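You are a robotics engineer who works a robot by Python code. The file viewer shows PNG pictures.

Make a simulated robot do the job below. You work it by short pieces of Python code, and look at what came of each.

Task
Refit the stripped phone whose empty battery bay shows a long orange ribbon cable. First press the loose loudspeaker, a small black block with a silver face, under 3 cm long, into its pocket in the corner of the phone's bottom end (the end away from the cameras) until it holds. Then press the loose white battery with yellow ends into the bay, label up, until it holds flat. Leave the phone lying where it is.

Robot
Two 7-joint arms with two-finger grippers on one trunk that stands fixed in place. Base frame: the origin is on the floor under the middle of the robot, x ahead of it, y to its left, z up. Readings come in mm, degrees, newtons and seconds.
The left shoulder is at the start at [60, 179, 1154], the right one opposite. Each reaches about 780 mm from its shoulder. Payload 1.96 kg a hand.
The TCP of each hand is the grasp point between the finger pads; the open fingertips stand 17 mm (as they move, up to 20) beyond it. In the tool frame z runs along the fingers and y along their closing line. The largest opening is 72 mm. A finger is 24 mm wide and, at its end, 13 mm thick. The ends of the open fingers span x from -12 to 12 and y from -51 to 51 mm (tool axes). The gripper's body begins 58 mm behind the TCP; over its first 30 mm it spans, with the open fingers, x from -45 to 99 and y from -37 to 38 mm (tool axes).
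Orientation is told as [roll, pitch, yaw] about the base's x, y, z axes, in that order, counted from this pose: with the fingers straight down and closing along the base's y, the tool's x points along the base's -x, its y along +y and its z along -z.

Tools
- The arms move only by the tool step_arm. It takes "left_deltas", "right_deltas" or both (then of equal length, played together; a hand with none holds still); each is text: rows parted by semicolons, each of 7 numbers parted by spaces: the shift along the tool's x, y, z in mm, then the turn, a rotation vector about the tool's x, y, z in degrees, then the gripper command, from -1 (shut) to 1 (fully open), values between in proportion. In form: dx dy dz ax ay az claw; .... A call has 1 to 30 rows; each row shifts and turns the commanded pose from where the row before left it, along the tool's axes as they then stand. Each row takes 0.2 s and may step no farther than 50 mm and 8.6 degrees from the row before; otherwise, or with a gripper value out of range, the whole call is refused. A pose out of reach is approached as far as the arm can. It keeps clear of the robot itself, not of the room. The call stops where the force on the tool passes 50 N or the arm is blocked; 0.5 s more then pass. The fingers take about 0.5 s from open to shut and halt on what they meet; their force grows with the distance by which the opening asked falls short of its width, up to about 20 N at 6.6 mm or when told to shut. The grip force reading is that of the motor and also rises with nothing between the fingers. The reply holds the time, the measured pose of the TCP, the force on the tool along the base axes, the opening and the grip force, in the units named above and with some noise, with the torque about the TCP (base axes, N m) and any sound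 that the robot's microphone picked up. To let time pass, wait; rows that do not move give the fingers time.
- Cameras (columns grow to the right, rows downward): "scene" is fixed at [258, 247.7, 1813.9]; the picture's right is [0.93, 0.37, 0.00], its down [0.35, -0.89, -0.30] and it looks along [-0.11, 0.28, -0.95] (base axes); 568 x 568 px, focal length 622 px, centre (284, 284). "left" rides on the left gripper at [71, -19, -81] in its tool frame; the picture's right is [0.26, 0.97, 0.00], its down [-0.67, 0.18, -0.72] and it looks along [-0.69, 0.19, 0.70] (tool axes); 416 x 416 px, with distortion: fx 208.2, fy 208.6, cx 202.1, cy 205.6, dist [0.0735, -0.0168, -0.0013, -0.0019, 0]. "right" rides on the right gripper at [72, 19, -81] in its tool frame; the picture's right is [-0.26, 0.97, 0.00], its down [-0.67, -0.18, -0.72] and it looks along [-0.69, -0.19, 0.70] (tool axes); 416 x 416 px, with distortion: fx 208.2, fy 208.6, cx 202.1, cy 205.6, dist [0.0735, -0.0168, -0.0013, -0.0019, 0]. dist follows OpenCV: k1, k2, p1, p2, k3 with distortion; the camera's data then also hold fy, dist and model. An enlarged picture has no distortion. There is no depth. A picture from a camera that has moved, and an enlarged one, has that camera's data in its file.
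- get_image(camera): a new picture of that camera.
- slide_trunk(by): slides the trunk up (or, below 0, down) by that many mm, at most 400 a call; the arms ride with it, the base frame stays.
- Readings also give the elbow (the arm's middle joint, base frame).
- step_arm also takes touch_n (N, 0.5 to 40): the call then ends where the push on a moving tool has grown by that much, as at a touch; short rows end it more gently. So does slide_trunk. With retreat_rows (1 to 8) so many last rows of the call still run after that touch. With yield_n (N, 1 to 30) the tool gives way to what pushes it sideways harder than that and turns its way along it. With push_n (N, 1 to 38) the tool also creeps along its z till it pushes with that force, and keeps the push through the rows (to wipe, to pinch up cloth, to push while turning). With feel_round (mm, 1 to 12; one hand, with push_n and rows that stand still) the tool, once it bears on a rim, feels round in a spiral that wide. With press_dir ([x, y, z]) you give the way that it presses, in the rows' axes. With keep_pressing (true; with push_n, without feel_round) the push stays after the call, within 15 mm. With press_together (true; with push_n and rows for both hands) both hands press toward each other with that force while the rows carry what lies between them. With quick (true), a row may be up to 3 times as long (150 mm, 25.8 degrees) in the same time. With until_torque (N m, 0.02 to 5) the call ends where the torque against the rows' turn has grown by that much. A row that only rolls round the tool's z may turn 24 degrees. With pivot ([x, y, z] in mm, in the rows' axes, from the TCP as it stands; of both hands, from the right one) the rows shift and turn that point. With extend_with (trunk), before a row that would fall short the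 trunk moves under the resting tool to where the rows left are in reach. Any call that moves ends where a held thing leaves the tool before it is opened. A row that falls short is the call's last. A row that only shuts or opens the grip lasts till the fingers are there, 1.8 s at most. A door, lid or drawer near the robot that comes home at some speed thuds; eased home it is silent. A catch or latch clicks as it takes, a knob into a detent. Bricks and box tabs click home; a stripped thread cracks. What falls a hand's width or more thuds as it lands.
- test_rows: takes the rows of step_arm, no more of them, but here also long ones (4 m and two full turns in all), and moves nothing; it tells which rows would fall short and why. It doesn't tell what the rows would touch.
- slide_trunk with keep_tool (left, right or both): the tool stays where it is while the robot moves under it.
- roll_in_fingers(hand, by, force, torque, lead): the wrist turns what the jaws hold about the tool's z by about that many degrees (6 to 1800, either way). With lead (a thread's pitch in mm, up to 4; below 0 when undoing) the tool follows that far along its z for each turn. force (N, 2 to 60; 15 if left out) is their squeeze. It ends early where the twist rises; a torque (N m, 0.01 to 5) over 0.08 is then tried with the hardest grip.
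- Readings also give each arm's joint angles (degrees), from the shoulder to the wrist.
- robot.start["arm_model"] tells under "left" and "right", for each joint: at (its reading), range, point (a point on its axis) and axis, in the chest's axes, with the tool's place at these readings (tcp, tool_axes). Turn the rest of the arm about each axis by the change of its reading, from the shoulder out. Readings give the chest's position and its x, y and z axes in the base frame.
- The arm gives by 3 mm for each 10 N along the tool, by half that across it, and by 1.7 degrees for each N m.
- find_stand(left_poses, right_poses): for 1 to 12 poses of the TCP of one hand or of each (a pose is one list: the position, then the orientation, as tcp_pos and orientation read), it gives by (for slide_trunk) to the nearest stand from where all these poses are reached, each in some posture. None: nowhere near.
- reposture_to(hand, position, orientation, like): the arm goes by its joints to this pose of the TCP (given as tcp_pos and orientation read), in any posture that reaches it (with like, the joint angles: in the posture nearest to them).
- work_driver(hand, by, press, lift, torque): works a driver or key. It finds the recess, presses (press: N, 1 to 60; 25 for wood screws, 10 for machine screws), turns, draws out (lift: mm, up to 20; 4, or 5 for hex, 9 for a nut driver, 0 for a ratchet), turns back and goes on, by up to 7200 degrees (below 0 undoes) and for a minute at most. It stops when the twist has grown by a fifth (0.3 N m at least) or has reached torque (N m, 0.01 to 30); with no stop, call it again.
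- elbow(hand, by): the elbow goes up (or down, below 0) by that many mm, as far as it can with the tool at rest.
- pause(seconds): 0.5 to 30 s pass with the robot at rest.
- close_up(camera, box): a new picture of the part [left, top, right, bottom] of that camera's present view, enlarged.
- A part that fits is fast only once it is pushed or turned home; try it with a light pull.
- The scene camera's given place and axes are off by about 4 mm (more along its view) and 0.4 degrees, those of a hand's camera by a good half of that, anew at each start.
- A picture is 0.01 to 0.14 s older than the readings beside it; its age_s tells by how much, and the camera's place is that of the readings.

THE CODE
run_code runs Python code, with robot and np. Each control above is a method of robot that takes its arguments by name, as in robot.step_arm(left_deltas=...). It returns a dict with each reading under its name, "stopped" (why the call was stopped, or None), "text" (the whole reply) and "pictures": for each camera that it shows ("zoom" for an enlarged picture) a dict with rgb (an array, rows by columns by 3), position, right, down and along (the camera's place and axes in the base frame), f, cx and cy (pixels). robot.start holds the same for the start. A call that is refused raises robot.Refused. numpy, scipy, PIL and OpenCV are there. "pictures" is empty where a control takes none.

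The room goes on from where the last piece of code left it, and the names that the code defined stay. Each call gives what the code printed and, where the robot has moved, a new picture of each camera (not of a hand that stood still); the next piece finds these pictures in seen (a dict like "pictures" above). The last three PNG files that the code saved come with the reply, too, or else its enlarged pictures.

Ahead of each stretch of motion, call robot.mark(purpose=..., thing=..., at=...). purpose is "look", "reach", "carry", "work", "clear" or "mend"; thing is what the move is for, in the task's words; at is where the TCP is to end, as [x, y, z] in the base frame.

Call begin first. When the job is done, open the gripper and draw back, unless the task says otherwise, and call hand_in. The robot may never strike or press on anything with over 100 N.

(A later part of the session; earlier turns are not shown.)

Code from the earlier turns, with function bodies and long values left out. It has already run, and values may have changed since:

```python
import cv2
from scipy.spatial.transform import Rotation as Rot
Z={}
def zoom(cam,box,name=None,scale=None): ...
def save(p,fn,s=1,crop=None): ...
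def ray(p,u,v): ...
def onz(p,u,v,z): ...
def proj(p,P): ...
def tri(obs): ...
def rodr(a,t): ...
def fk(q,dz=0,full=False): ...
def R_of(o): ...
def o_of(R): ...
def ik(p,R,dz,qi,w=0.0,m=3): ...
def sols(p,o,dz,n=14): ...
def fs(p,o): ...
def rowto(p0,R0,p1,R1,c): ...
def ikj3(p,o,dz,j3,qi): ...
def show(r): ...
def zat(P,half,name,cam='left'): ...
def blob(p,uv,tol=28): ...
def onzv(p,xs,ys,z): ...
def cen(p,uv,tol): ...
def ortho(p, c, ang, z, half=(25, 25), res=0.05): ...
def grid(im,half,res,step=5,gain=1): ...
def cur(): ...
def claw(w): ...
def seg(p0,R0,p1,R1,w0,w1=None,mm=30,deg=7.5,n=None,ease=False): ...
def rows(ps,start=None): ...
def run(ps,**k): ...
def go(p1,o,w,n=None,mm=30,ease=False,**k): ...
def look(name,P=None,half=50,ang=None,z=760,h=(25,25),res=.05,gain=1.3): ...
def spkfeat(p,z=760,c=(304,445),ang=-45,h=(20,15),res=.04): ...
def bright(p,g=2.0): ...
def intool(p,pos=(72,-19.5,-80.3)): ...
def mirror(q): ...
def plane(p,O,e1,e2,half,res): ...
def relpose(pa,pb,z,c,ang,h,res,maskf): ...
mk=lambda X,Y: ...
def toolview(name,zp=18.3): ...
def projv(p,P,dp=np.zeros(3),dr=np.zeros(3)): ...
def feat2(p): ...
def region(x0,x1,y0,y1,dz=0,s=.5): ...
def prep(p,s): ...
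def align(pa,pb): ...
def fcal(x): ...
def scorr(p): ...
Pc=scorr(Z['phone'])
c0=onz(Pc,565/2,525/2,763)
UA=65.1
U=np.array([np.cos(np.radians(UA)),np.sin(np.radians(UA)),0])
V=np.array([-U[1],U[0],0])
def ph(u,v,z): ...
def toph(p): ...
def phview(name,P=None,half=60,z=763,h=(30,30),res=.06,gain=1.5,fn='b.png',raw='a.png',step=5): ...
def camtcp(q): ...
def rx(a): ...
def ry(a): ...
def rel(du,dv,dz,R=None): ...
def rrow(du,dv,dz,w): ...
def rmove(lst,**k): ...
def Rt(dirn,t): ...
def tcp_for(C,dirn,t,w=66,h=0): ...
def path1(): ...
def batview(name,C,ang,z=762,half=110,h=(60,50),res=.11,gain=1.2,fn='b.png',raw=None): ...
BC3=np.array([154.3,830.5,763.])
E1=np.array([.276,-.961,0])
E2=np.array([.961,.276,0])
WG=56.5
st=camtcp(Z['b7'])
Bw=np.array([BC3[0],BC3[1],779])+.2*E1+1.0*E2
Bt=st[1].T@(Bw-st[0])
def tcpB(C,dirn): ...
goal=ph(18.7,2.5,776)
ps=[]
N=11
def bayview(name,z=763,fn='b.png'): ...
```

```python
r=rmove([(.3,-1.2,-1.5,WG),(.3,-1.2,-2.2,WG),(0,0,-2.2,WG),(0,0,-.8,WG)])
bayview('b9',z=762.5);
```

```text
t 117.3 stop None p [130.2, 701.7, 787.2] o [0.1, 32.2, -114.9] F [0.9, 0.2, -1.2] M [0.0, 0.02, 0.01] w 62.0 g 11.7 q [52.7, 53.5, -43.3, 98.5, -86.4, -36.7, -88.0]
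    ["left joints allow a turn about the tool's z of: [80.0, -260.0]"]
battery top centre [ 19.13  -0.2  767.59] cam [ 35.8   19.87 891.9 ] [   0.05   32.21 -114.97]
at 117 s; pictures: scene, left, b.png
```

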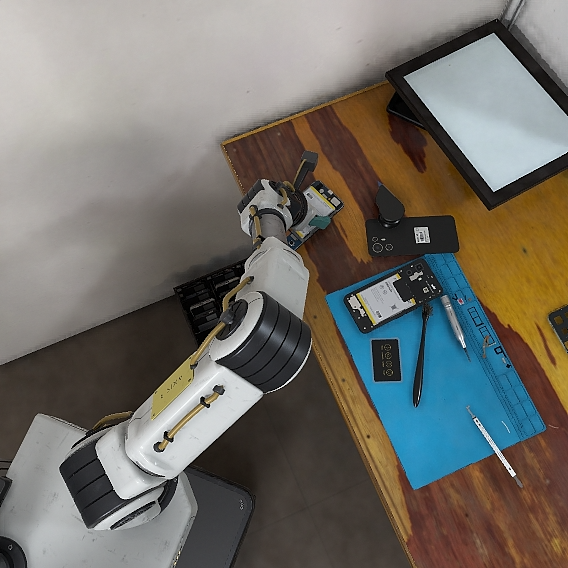

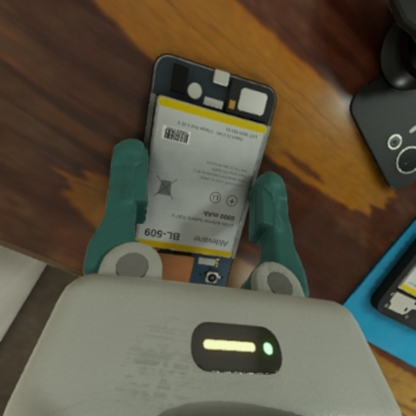

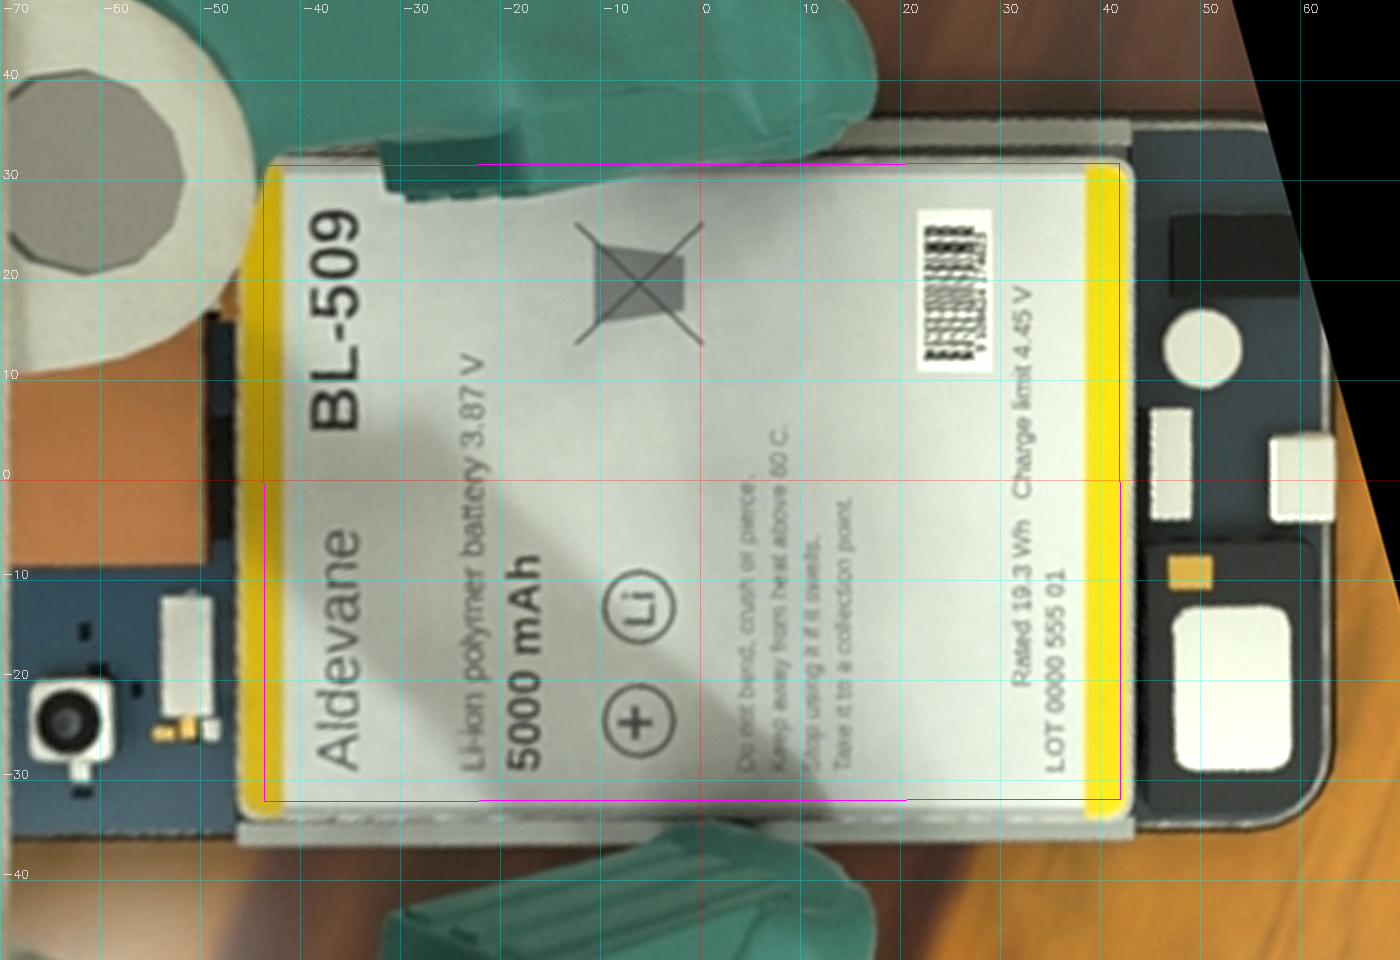

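```python
r=rmove([(-.6,-.35,-.7,WG)]+[(0,0,-.6,WG)]*10,touch_n=1.5)
bayview('b10',z=762.5);
```

```text
t 118.5 stop stopped in row 4 (left hand): the force on the tool changed by as much as was asked; the commanded pose now lies on the row's line, as far along as the tool got p [130.0, 699.5, 787.5] o [0.0, 32.3, -115.0] F [0.1, 1.7, 4.3] M [0.05, 0.01, 0.0] w 47.3 g 0.5 q [53.6, 52.7, -42.0, 98.7, -87.1, -35.7, -88.4]
    ["left joints allow a turn about the tool's z of: [80.0, -260.0]", 'heard: snap', "stopped in row 4 (left hand): the force on the tool changed by as much as was asked; the commanded pose now lies on the row's line, as far along as the tool got"]
battery top centre [ 18.34   0.77 769.23] cam [ 34.58  20.85 893.6 ] [   0.05   32.41 -114.92]
at 119 s; pictures: scene, left, b.png
```

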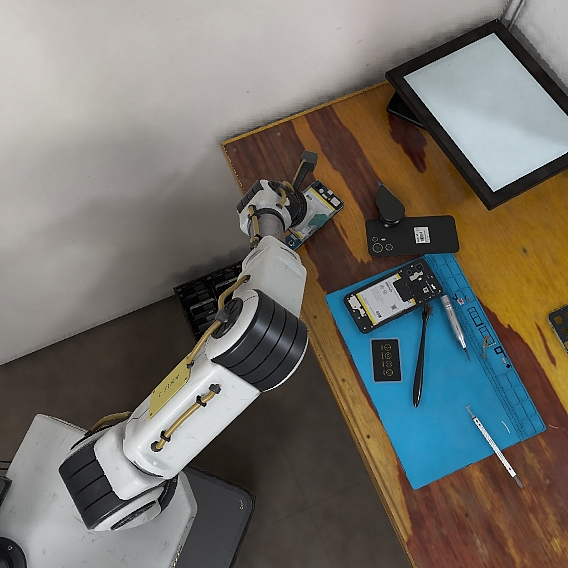

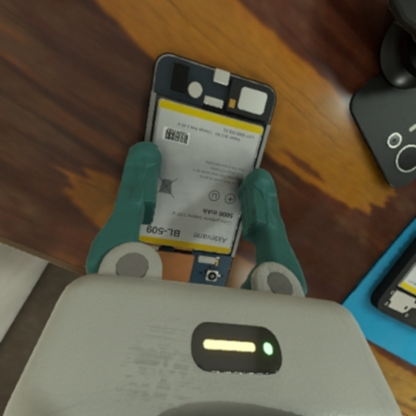

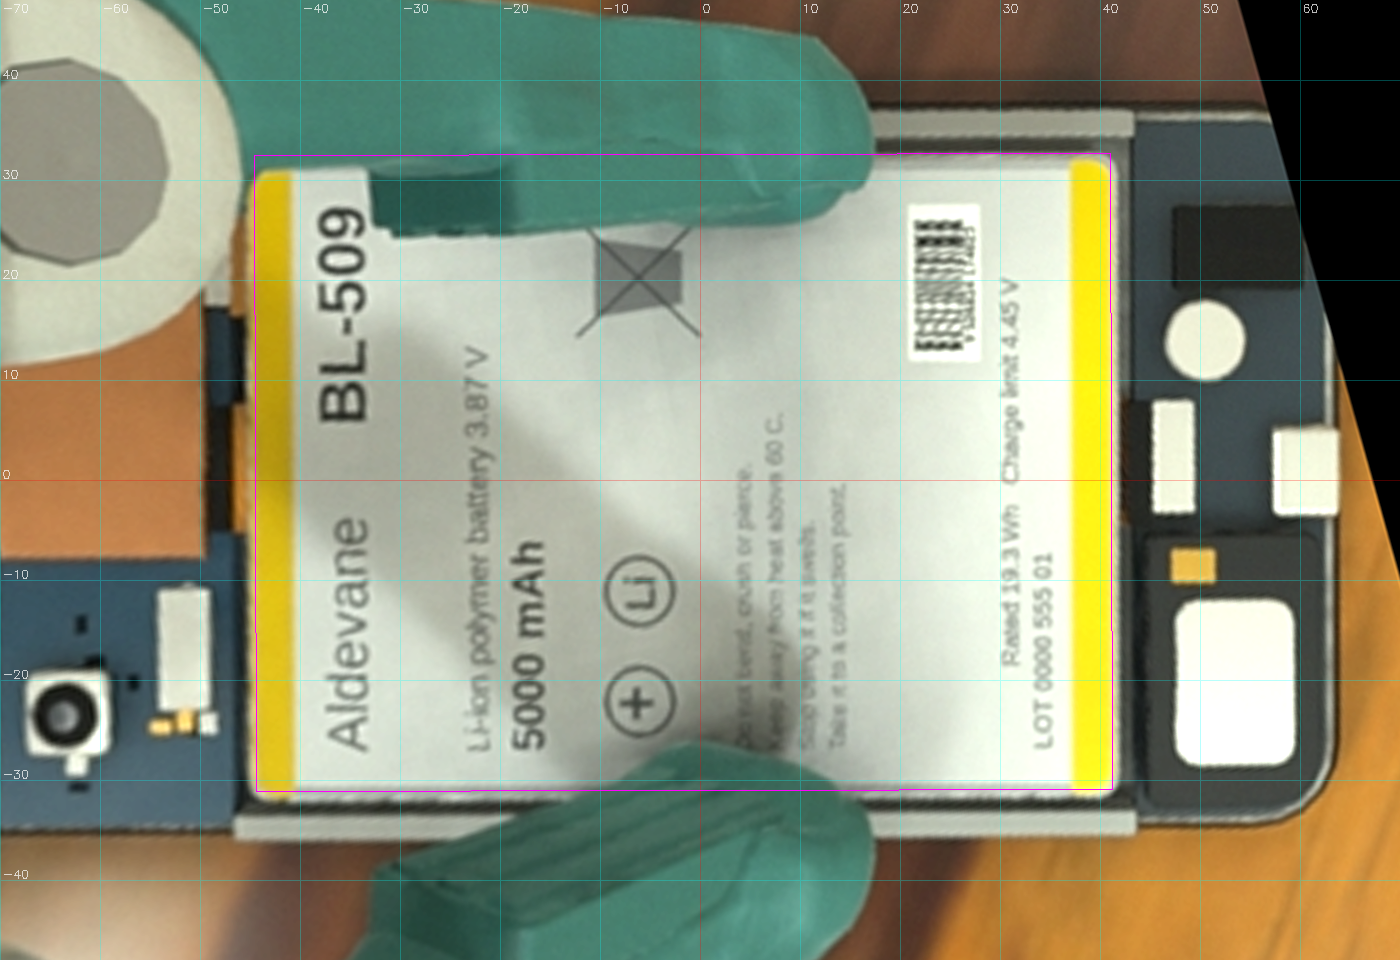

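```python
robot.mark(purpose='work',thing='battery',at=[130.,700.,786.])
r=rmove([(0,0,4.5,44),(0,0,0.5,26),(0,0,-1,26)])
bayview('b11',z=762.5,fn='a.png')
r=rmove([(0,0,-1.2,26)]*10,touch_n=12)
bayview('b12',z=762.5);
```

```text
t 120.3 stop None p [129.9, 700.6, 790.4] o [0.1, 32.0, -114.9] F [-0.2, 0.1, 0.4] M [0.0, -0.03, 0.01] w 26.0 g 0.0 q [53.3, 52.4, -42.4, 98.6, -88.3, -36.1, -87.0]
    ["left joints allow a turn about the tool's z of: [80.0, -260.0]"]
battery top centre [ 19.     0.96 772.7 ] cam [ 36.12  21.34 896.9 ] [   0.23   32.02 -114.95]
t 122.5 stop stopped in row 8 (left hand): the force on the tool changed by as much as was asked; the commanded pose now lies on the row's line, as far along as the tool got p [130.8, 701.7, 787.4] o [0.1, 32.2, -115.0] F [0.6, 1.4, 2.0] M [0.0, 0.02, -0.02] w 26.0 g 0.1 q [53.5, 52.8, -42.2, 98.5, -87.7, -36.0, -87.6]
    ["left joints allow a turn about the tool's z of: [80.0, -260.0]", "stopped in row 8 (left hand): the force on the tool changed by as much as was asked; the commanded pose now lies on the row's line, as far along as the tool got"]
battery top centre [ 19.06   0.61 769.86] cam [ 35.97  20.94 894.1 ] [   0.2    32.11 -114.9 ]
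at 123 s; pictures: scene, left, a.png, b.png
```

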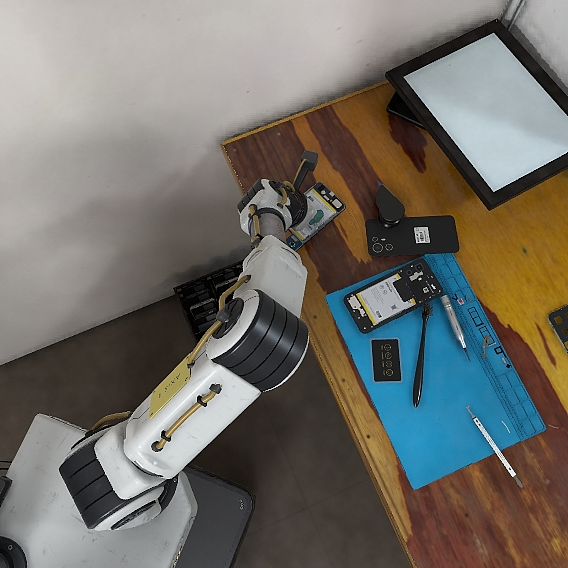

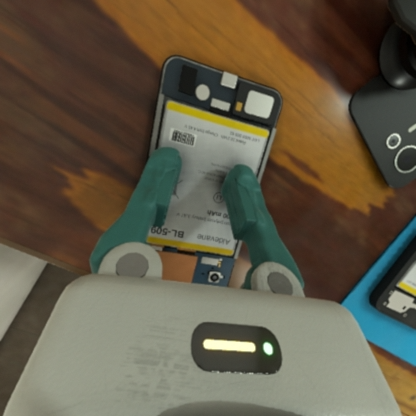

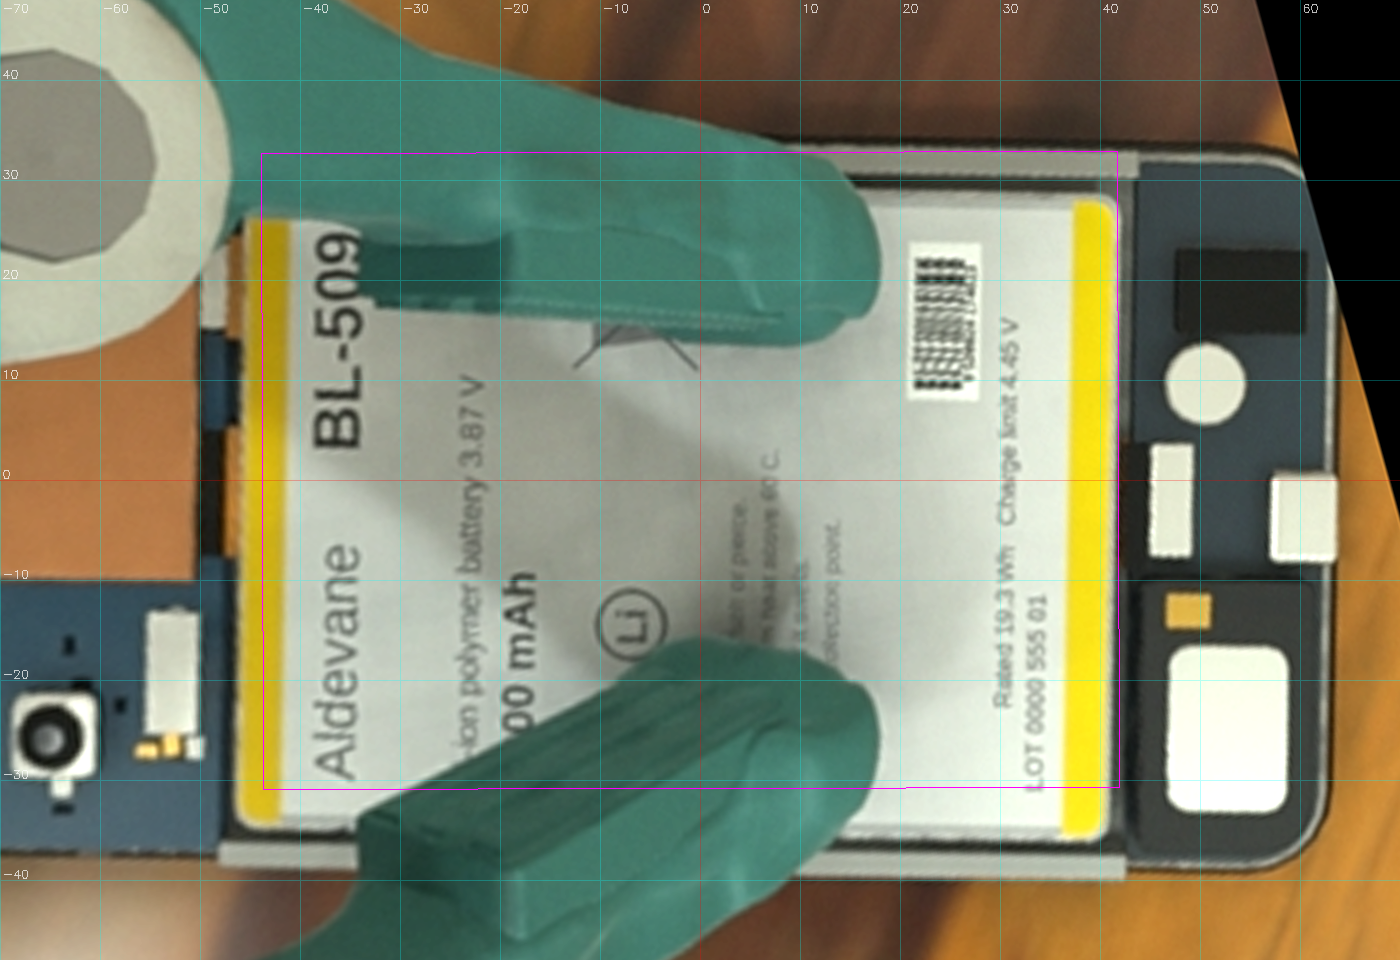

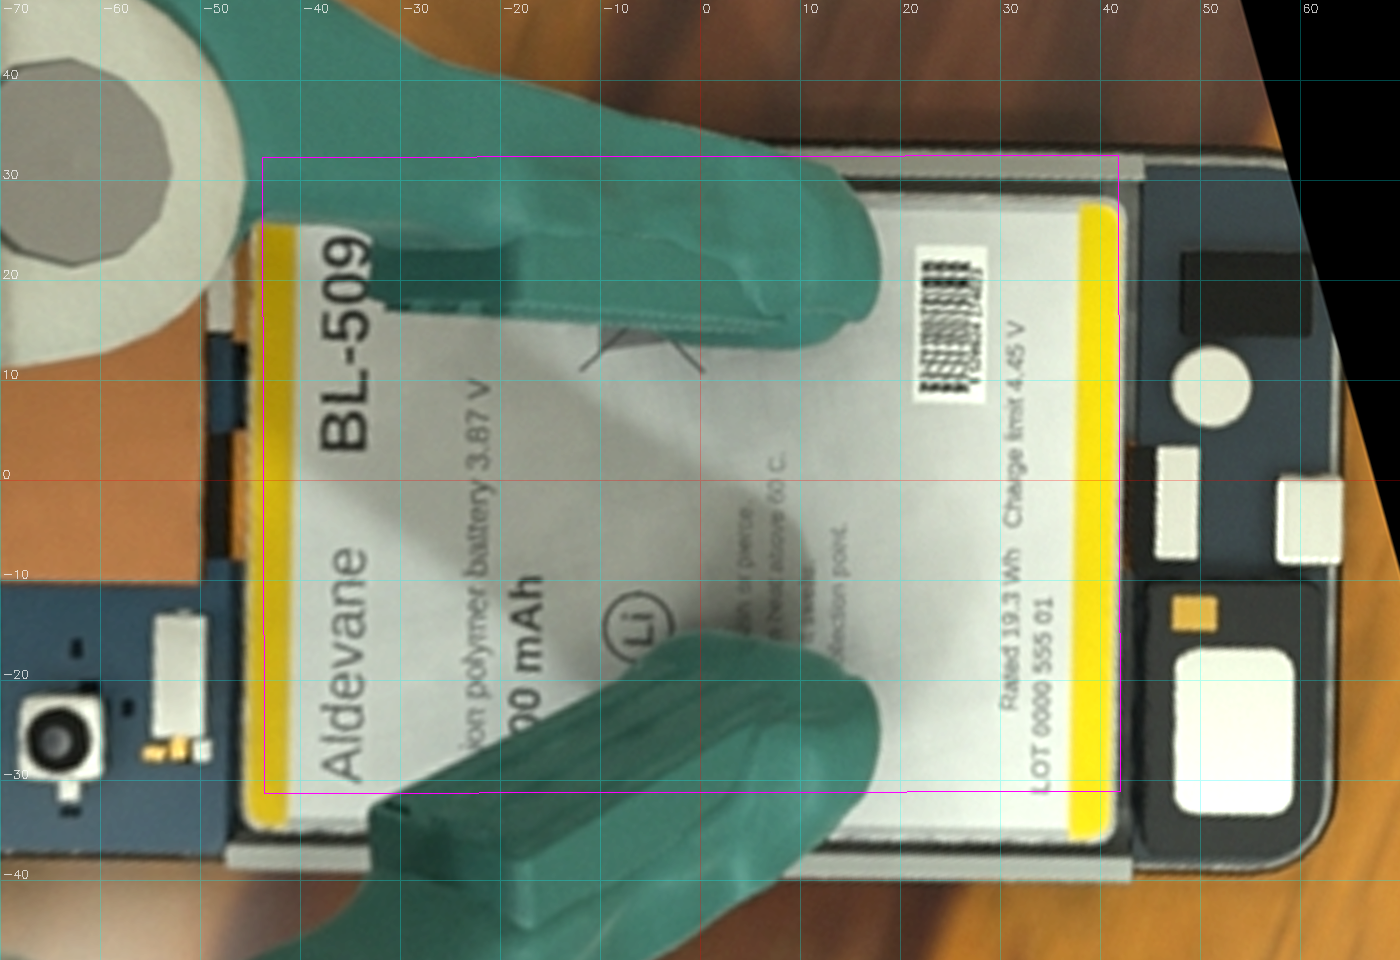

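```python
pn=scorr(zoom('scene',[245,170,355,280],'phone2'))
a=grid(ortho(Pc,c0,65,763,(90,45),.14),(90,45),.14,step=10,gain=1.5);b=grid(ortho(pn,c0,65,763,(90,45),.14),(90,45),.14,step=10,gain=1.5)
save(np.vstack([a,b]),'a.png')
```

```text
at 123 s; pictures: a.png
```

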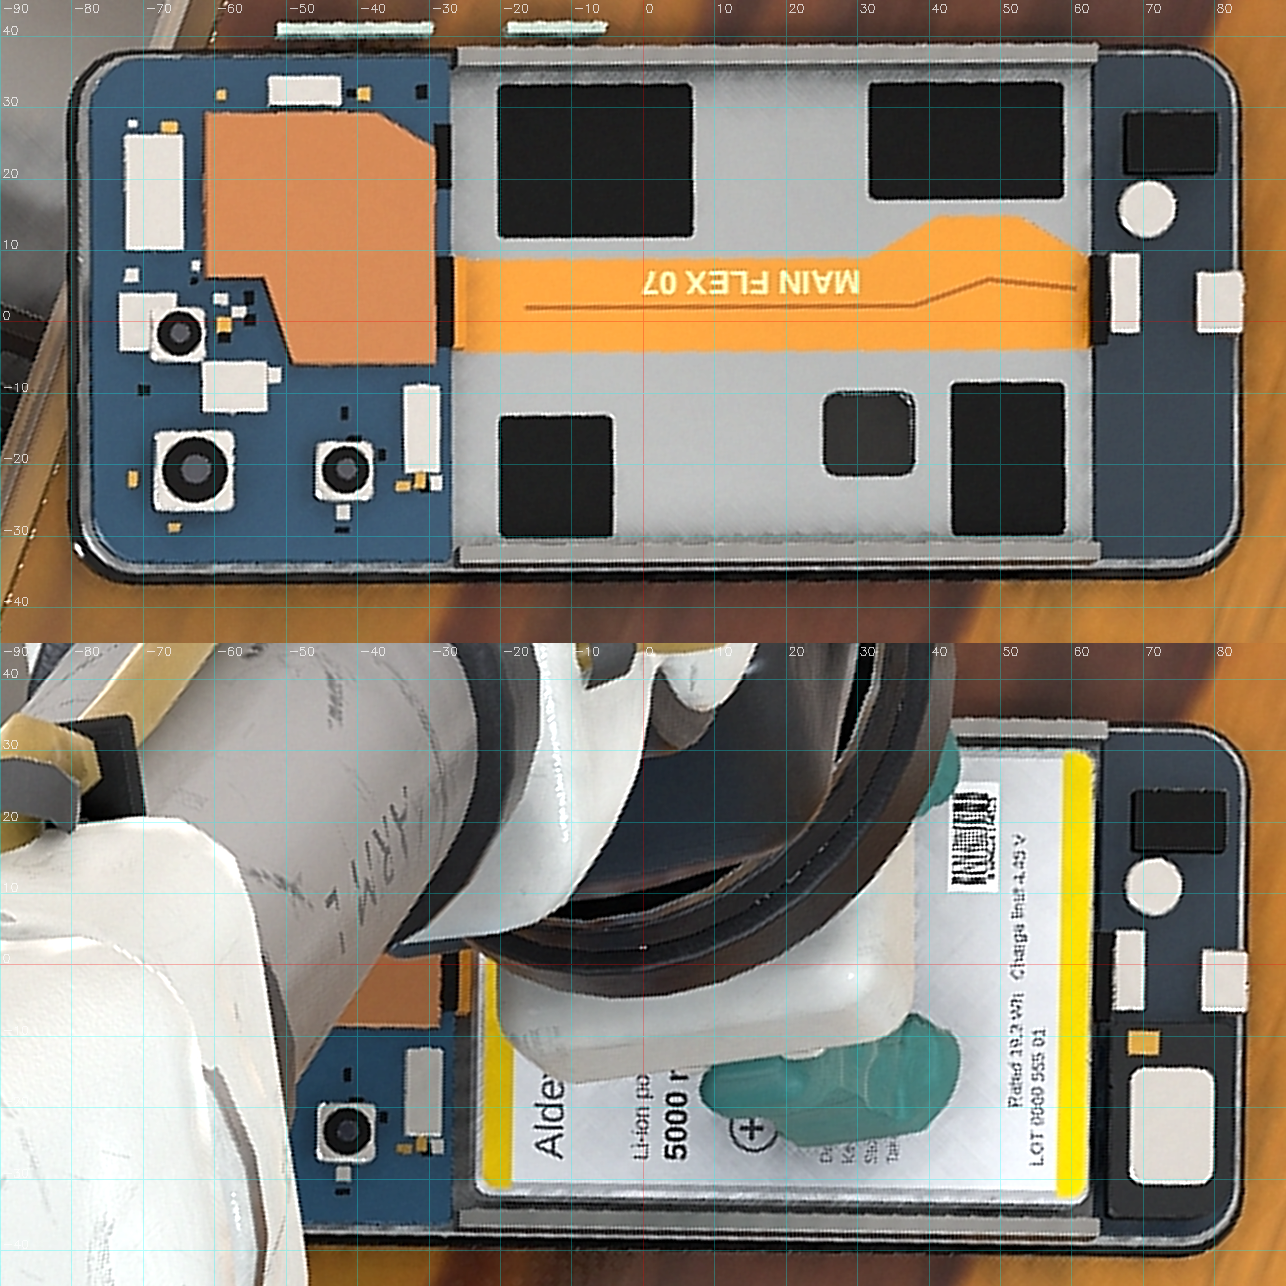

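```python
p,R=cur()
robot.mark(purpose='work',thing='battery',at=[float(x) for x in p+4.4*V])
def rz(a): return Rot.from_euler('z',a,degrees=True).as_matrix()
ps=[(p-[0,0,.7],R,26)]+[(p-[0,0,.7]+(4.5*V-.3*U)*s_,rz(.8*s_)@R,26) for s_ in (.3,.7,1)]
r=run(ps)
bayview('b13',z=762.5);
```

```text
t 123.6 stop None p [125.7, 701.7, 787.9] o [0.2, 32.2, -114.0] F [1.4, -0.7, 3.1] M [0.03, -0.05, -0.02] w 25.6 g 0.1 q [53.8, 52.9, -42.2, 98.5, -87.3, -35.8, -87.4]
    ["left joints allow a turn about the tool's z of: [90.0, -260.0]"]
battery top centre [ 17.79   4.56 768.8 ] cam [ 33.9   25.16 893.1 ] [   0.2    32.33 -113.98]
at 124 s; pictures: scene, left, b.png
```

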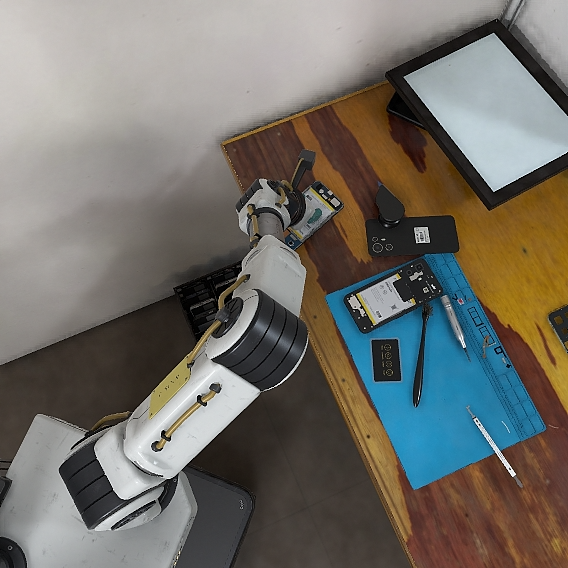

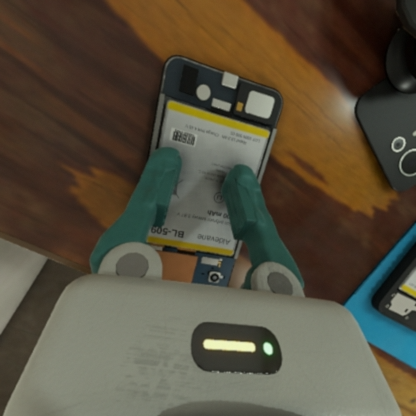

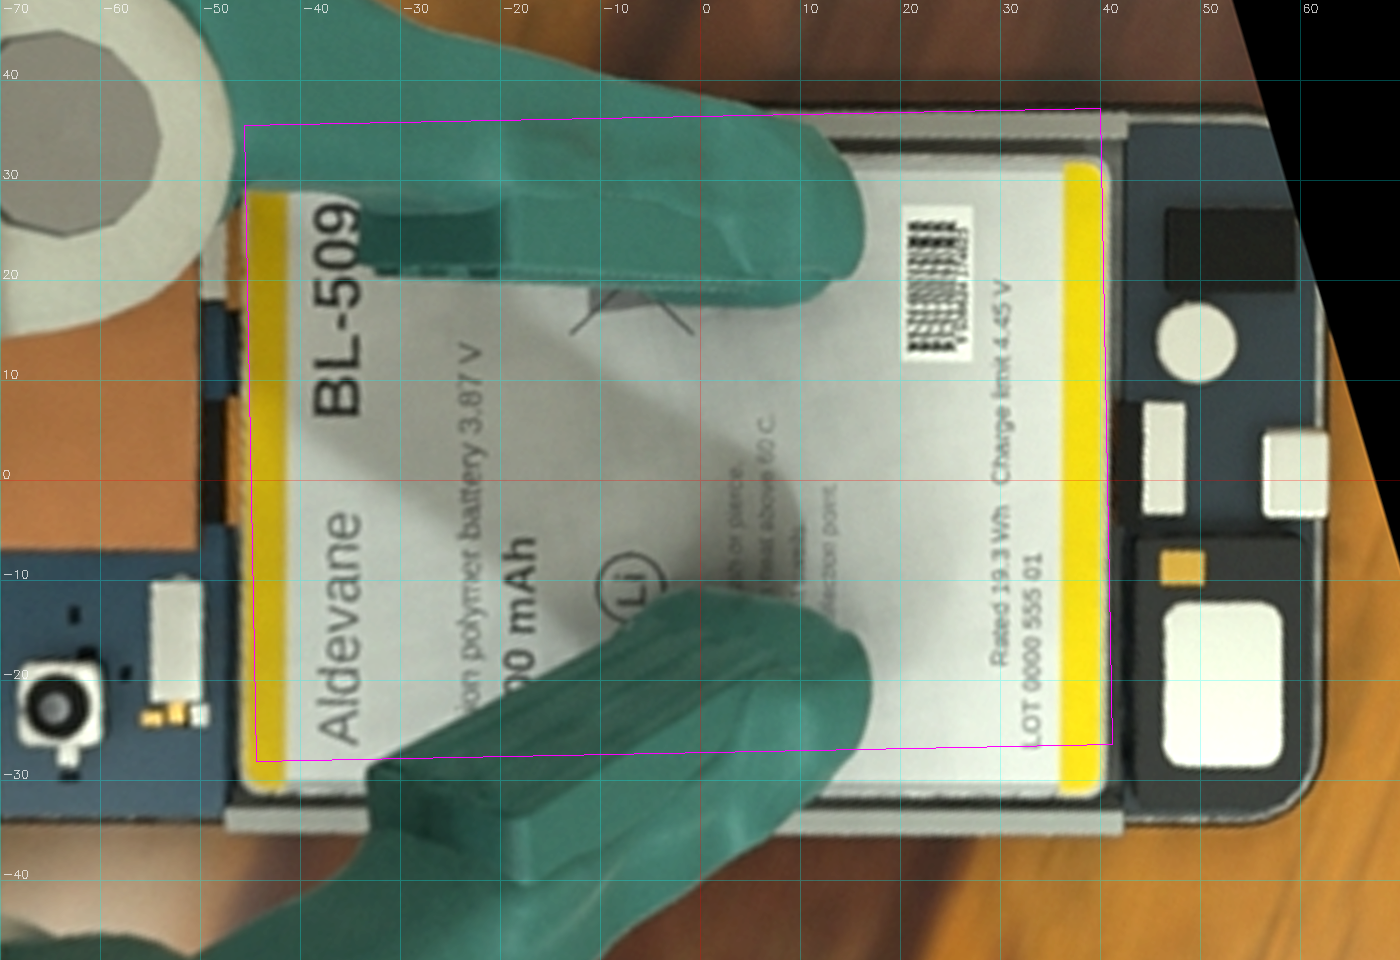

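```python
p,R=cur();goal=np.array([175,585,885.])
robot.mark(purpose='clear',thing='battery',at=[float(x) for x in goal])
ps=[(p+[0,0,6],R,26),(p+[0,-2,20],R,26)]+seg(p+[0,-2,20],R,goal,R,72,n=6)
t_=robot.test_rows(left_deltas=rows(ps))['text'];print(t_)
if 'every row' in t_:
    r=run(ps)
    pn=scorr(zoom('scene',[245,170,355,280],'phone3'))
    b=grid(ortho(pn,c0,65,763,(90,45),.14),(90,45),.14,step=10,gain=1.5)
    save(np.vstack([a,b]),'a.png');save(pn,'b.png',1.8)
```

```text
every row is in reach
t 125.6 stop None p [175.0, 585.2, 883.0] o [-0.1, 32.2, -114.2] F [-0.2, 0.2, 0.1] M [0.0, -0.01, -0.02] w 71.4 g 0.1 q [23.0, 21.3, -58.4, 126.6, -107.9, -23.5, -72.0]
    ["left joints allow a turn about the tool's z of: [140.0, -250.0]"]
at 126 s; pictures: scene, left, a.png, b.png
```

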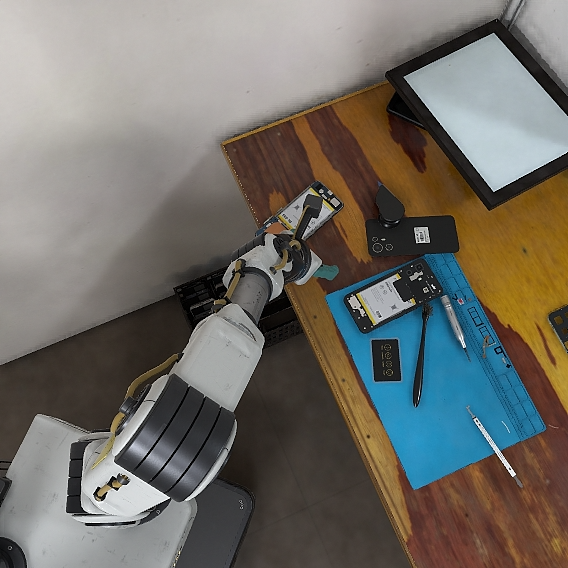

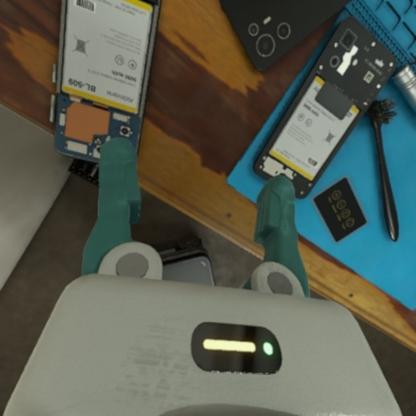

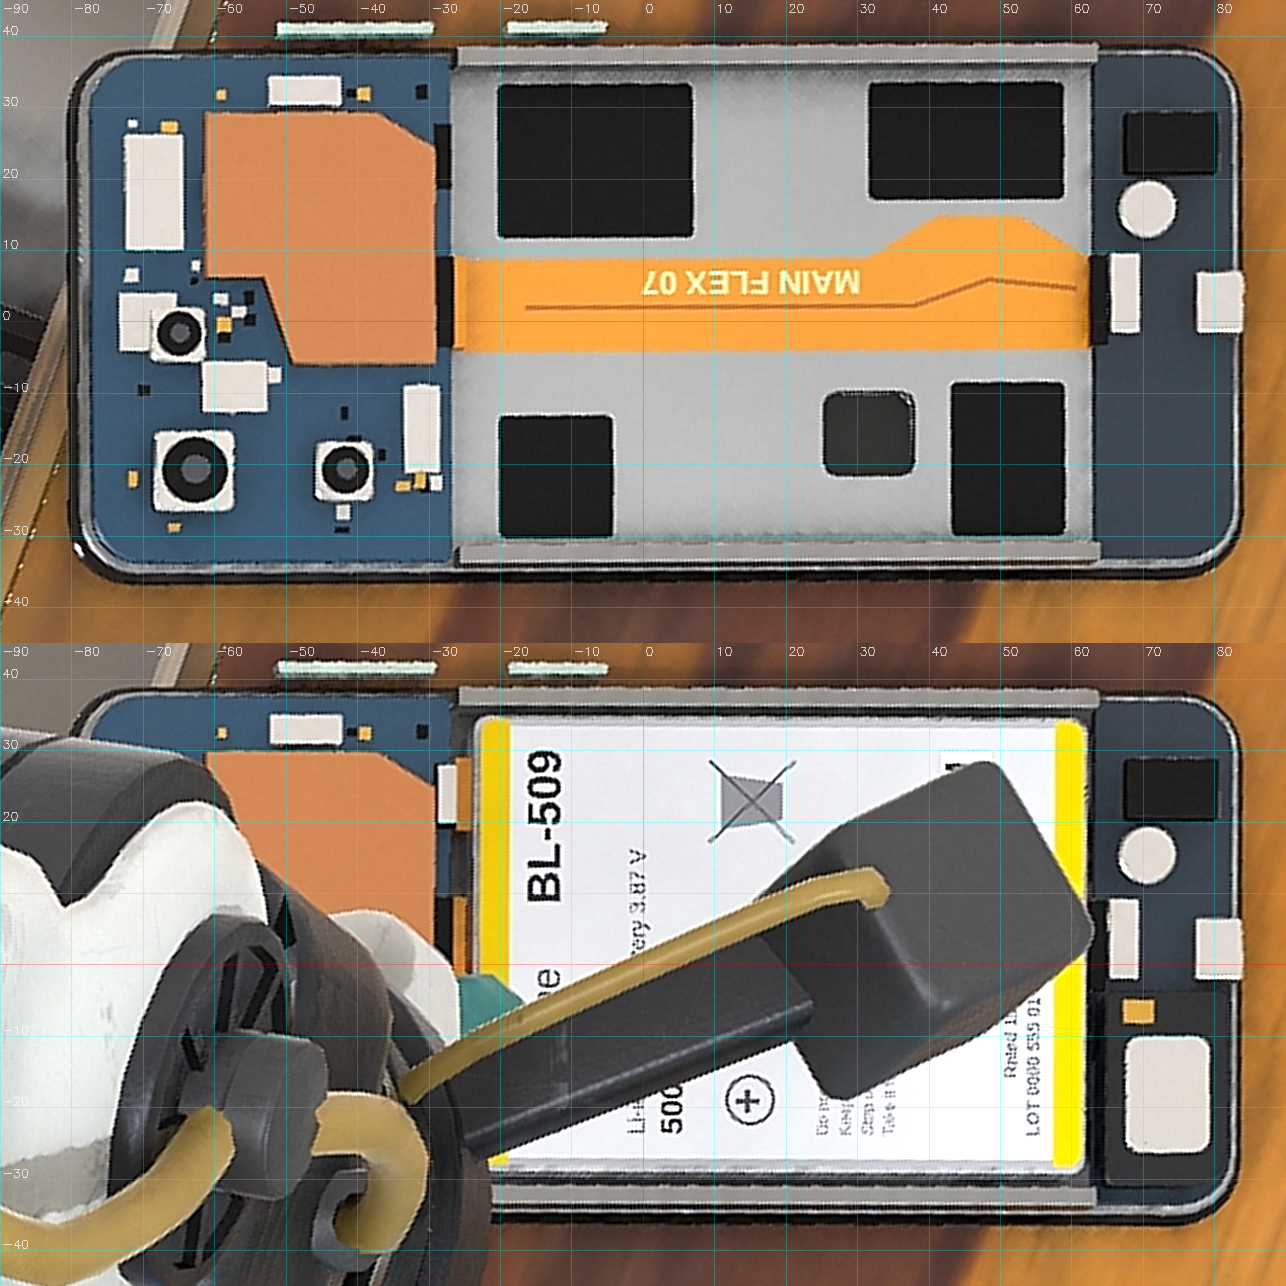

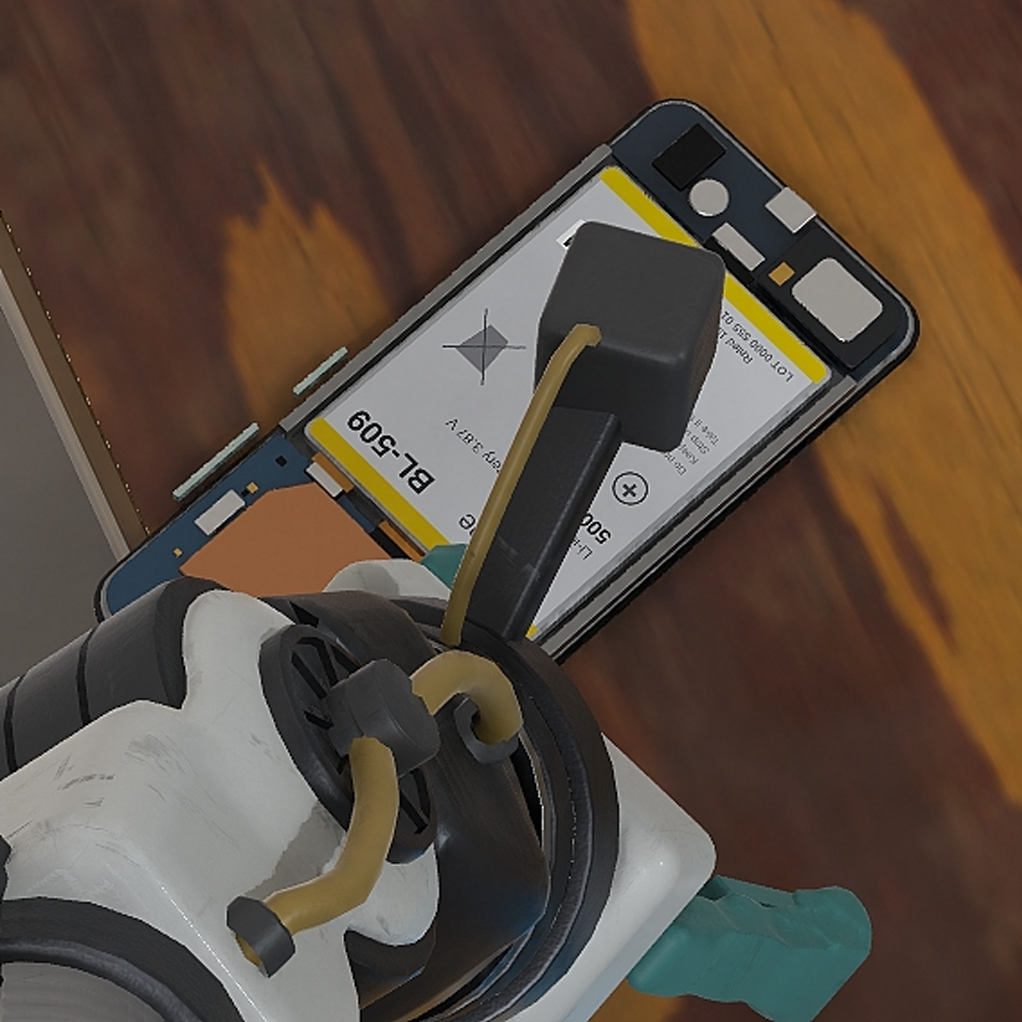

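Request:
hand_in()

```text
Handed in.
```

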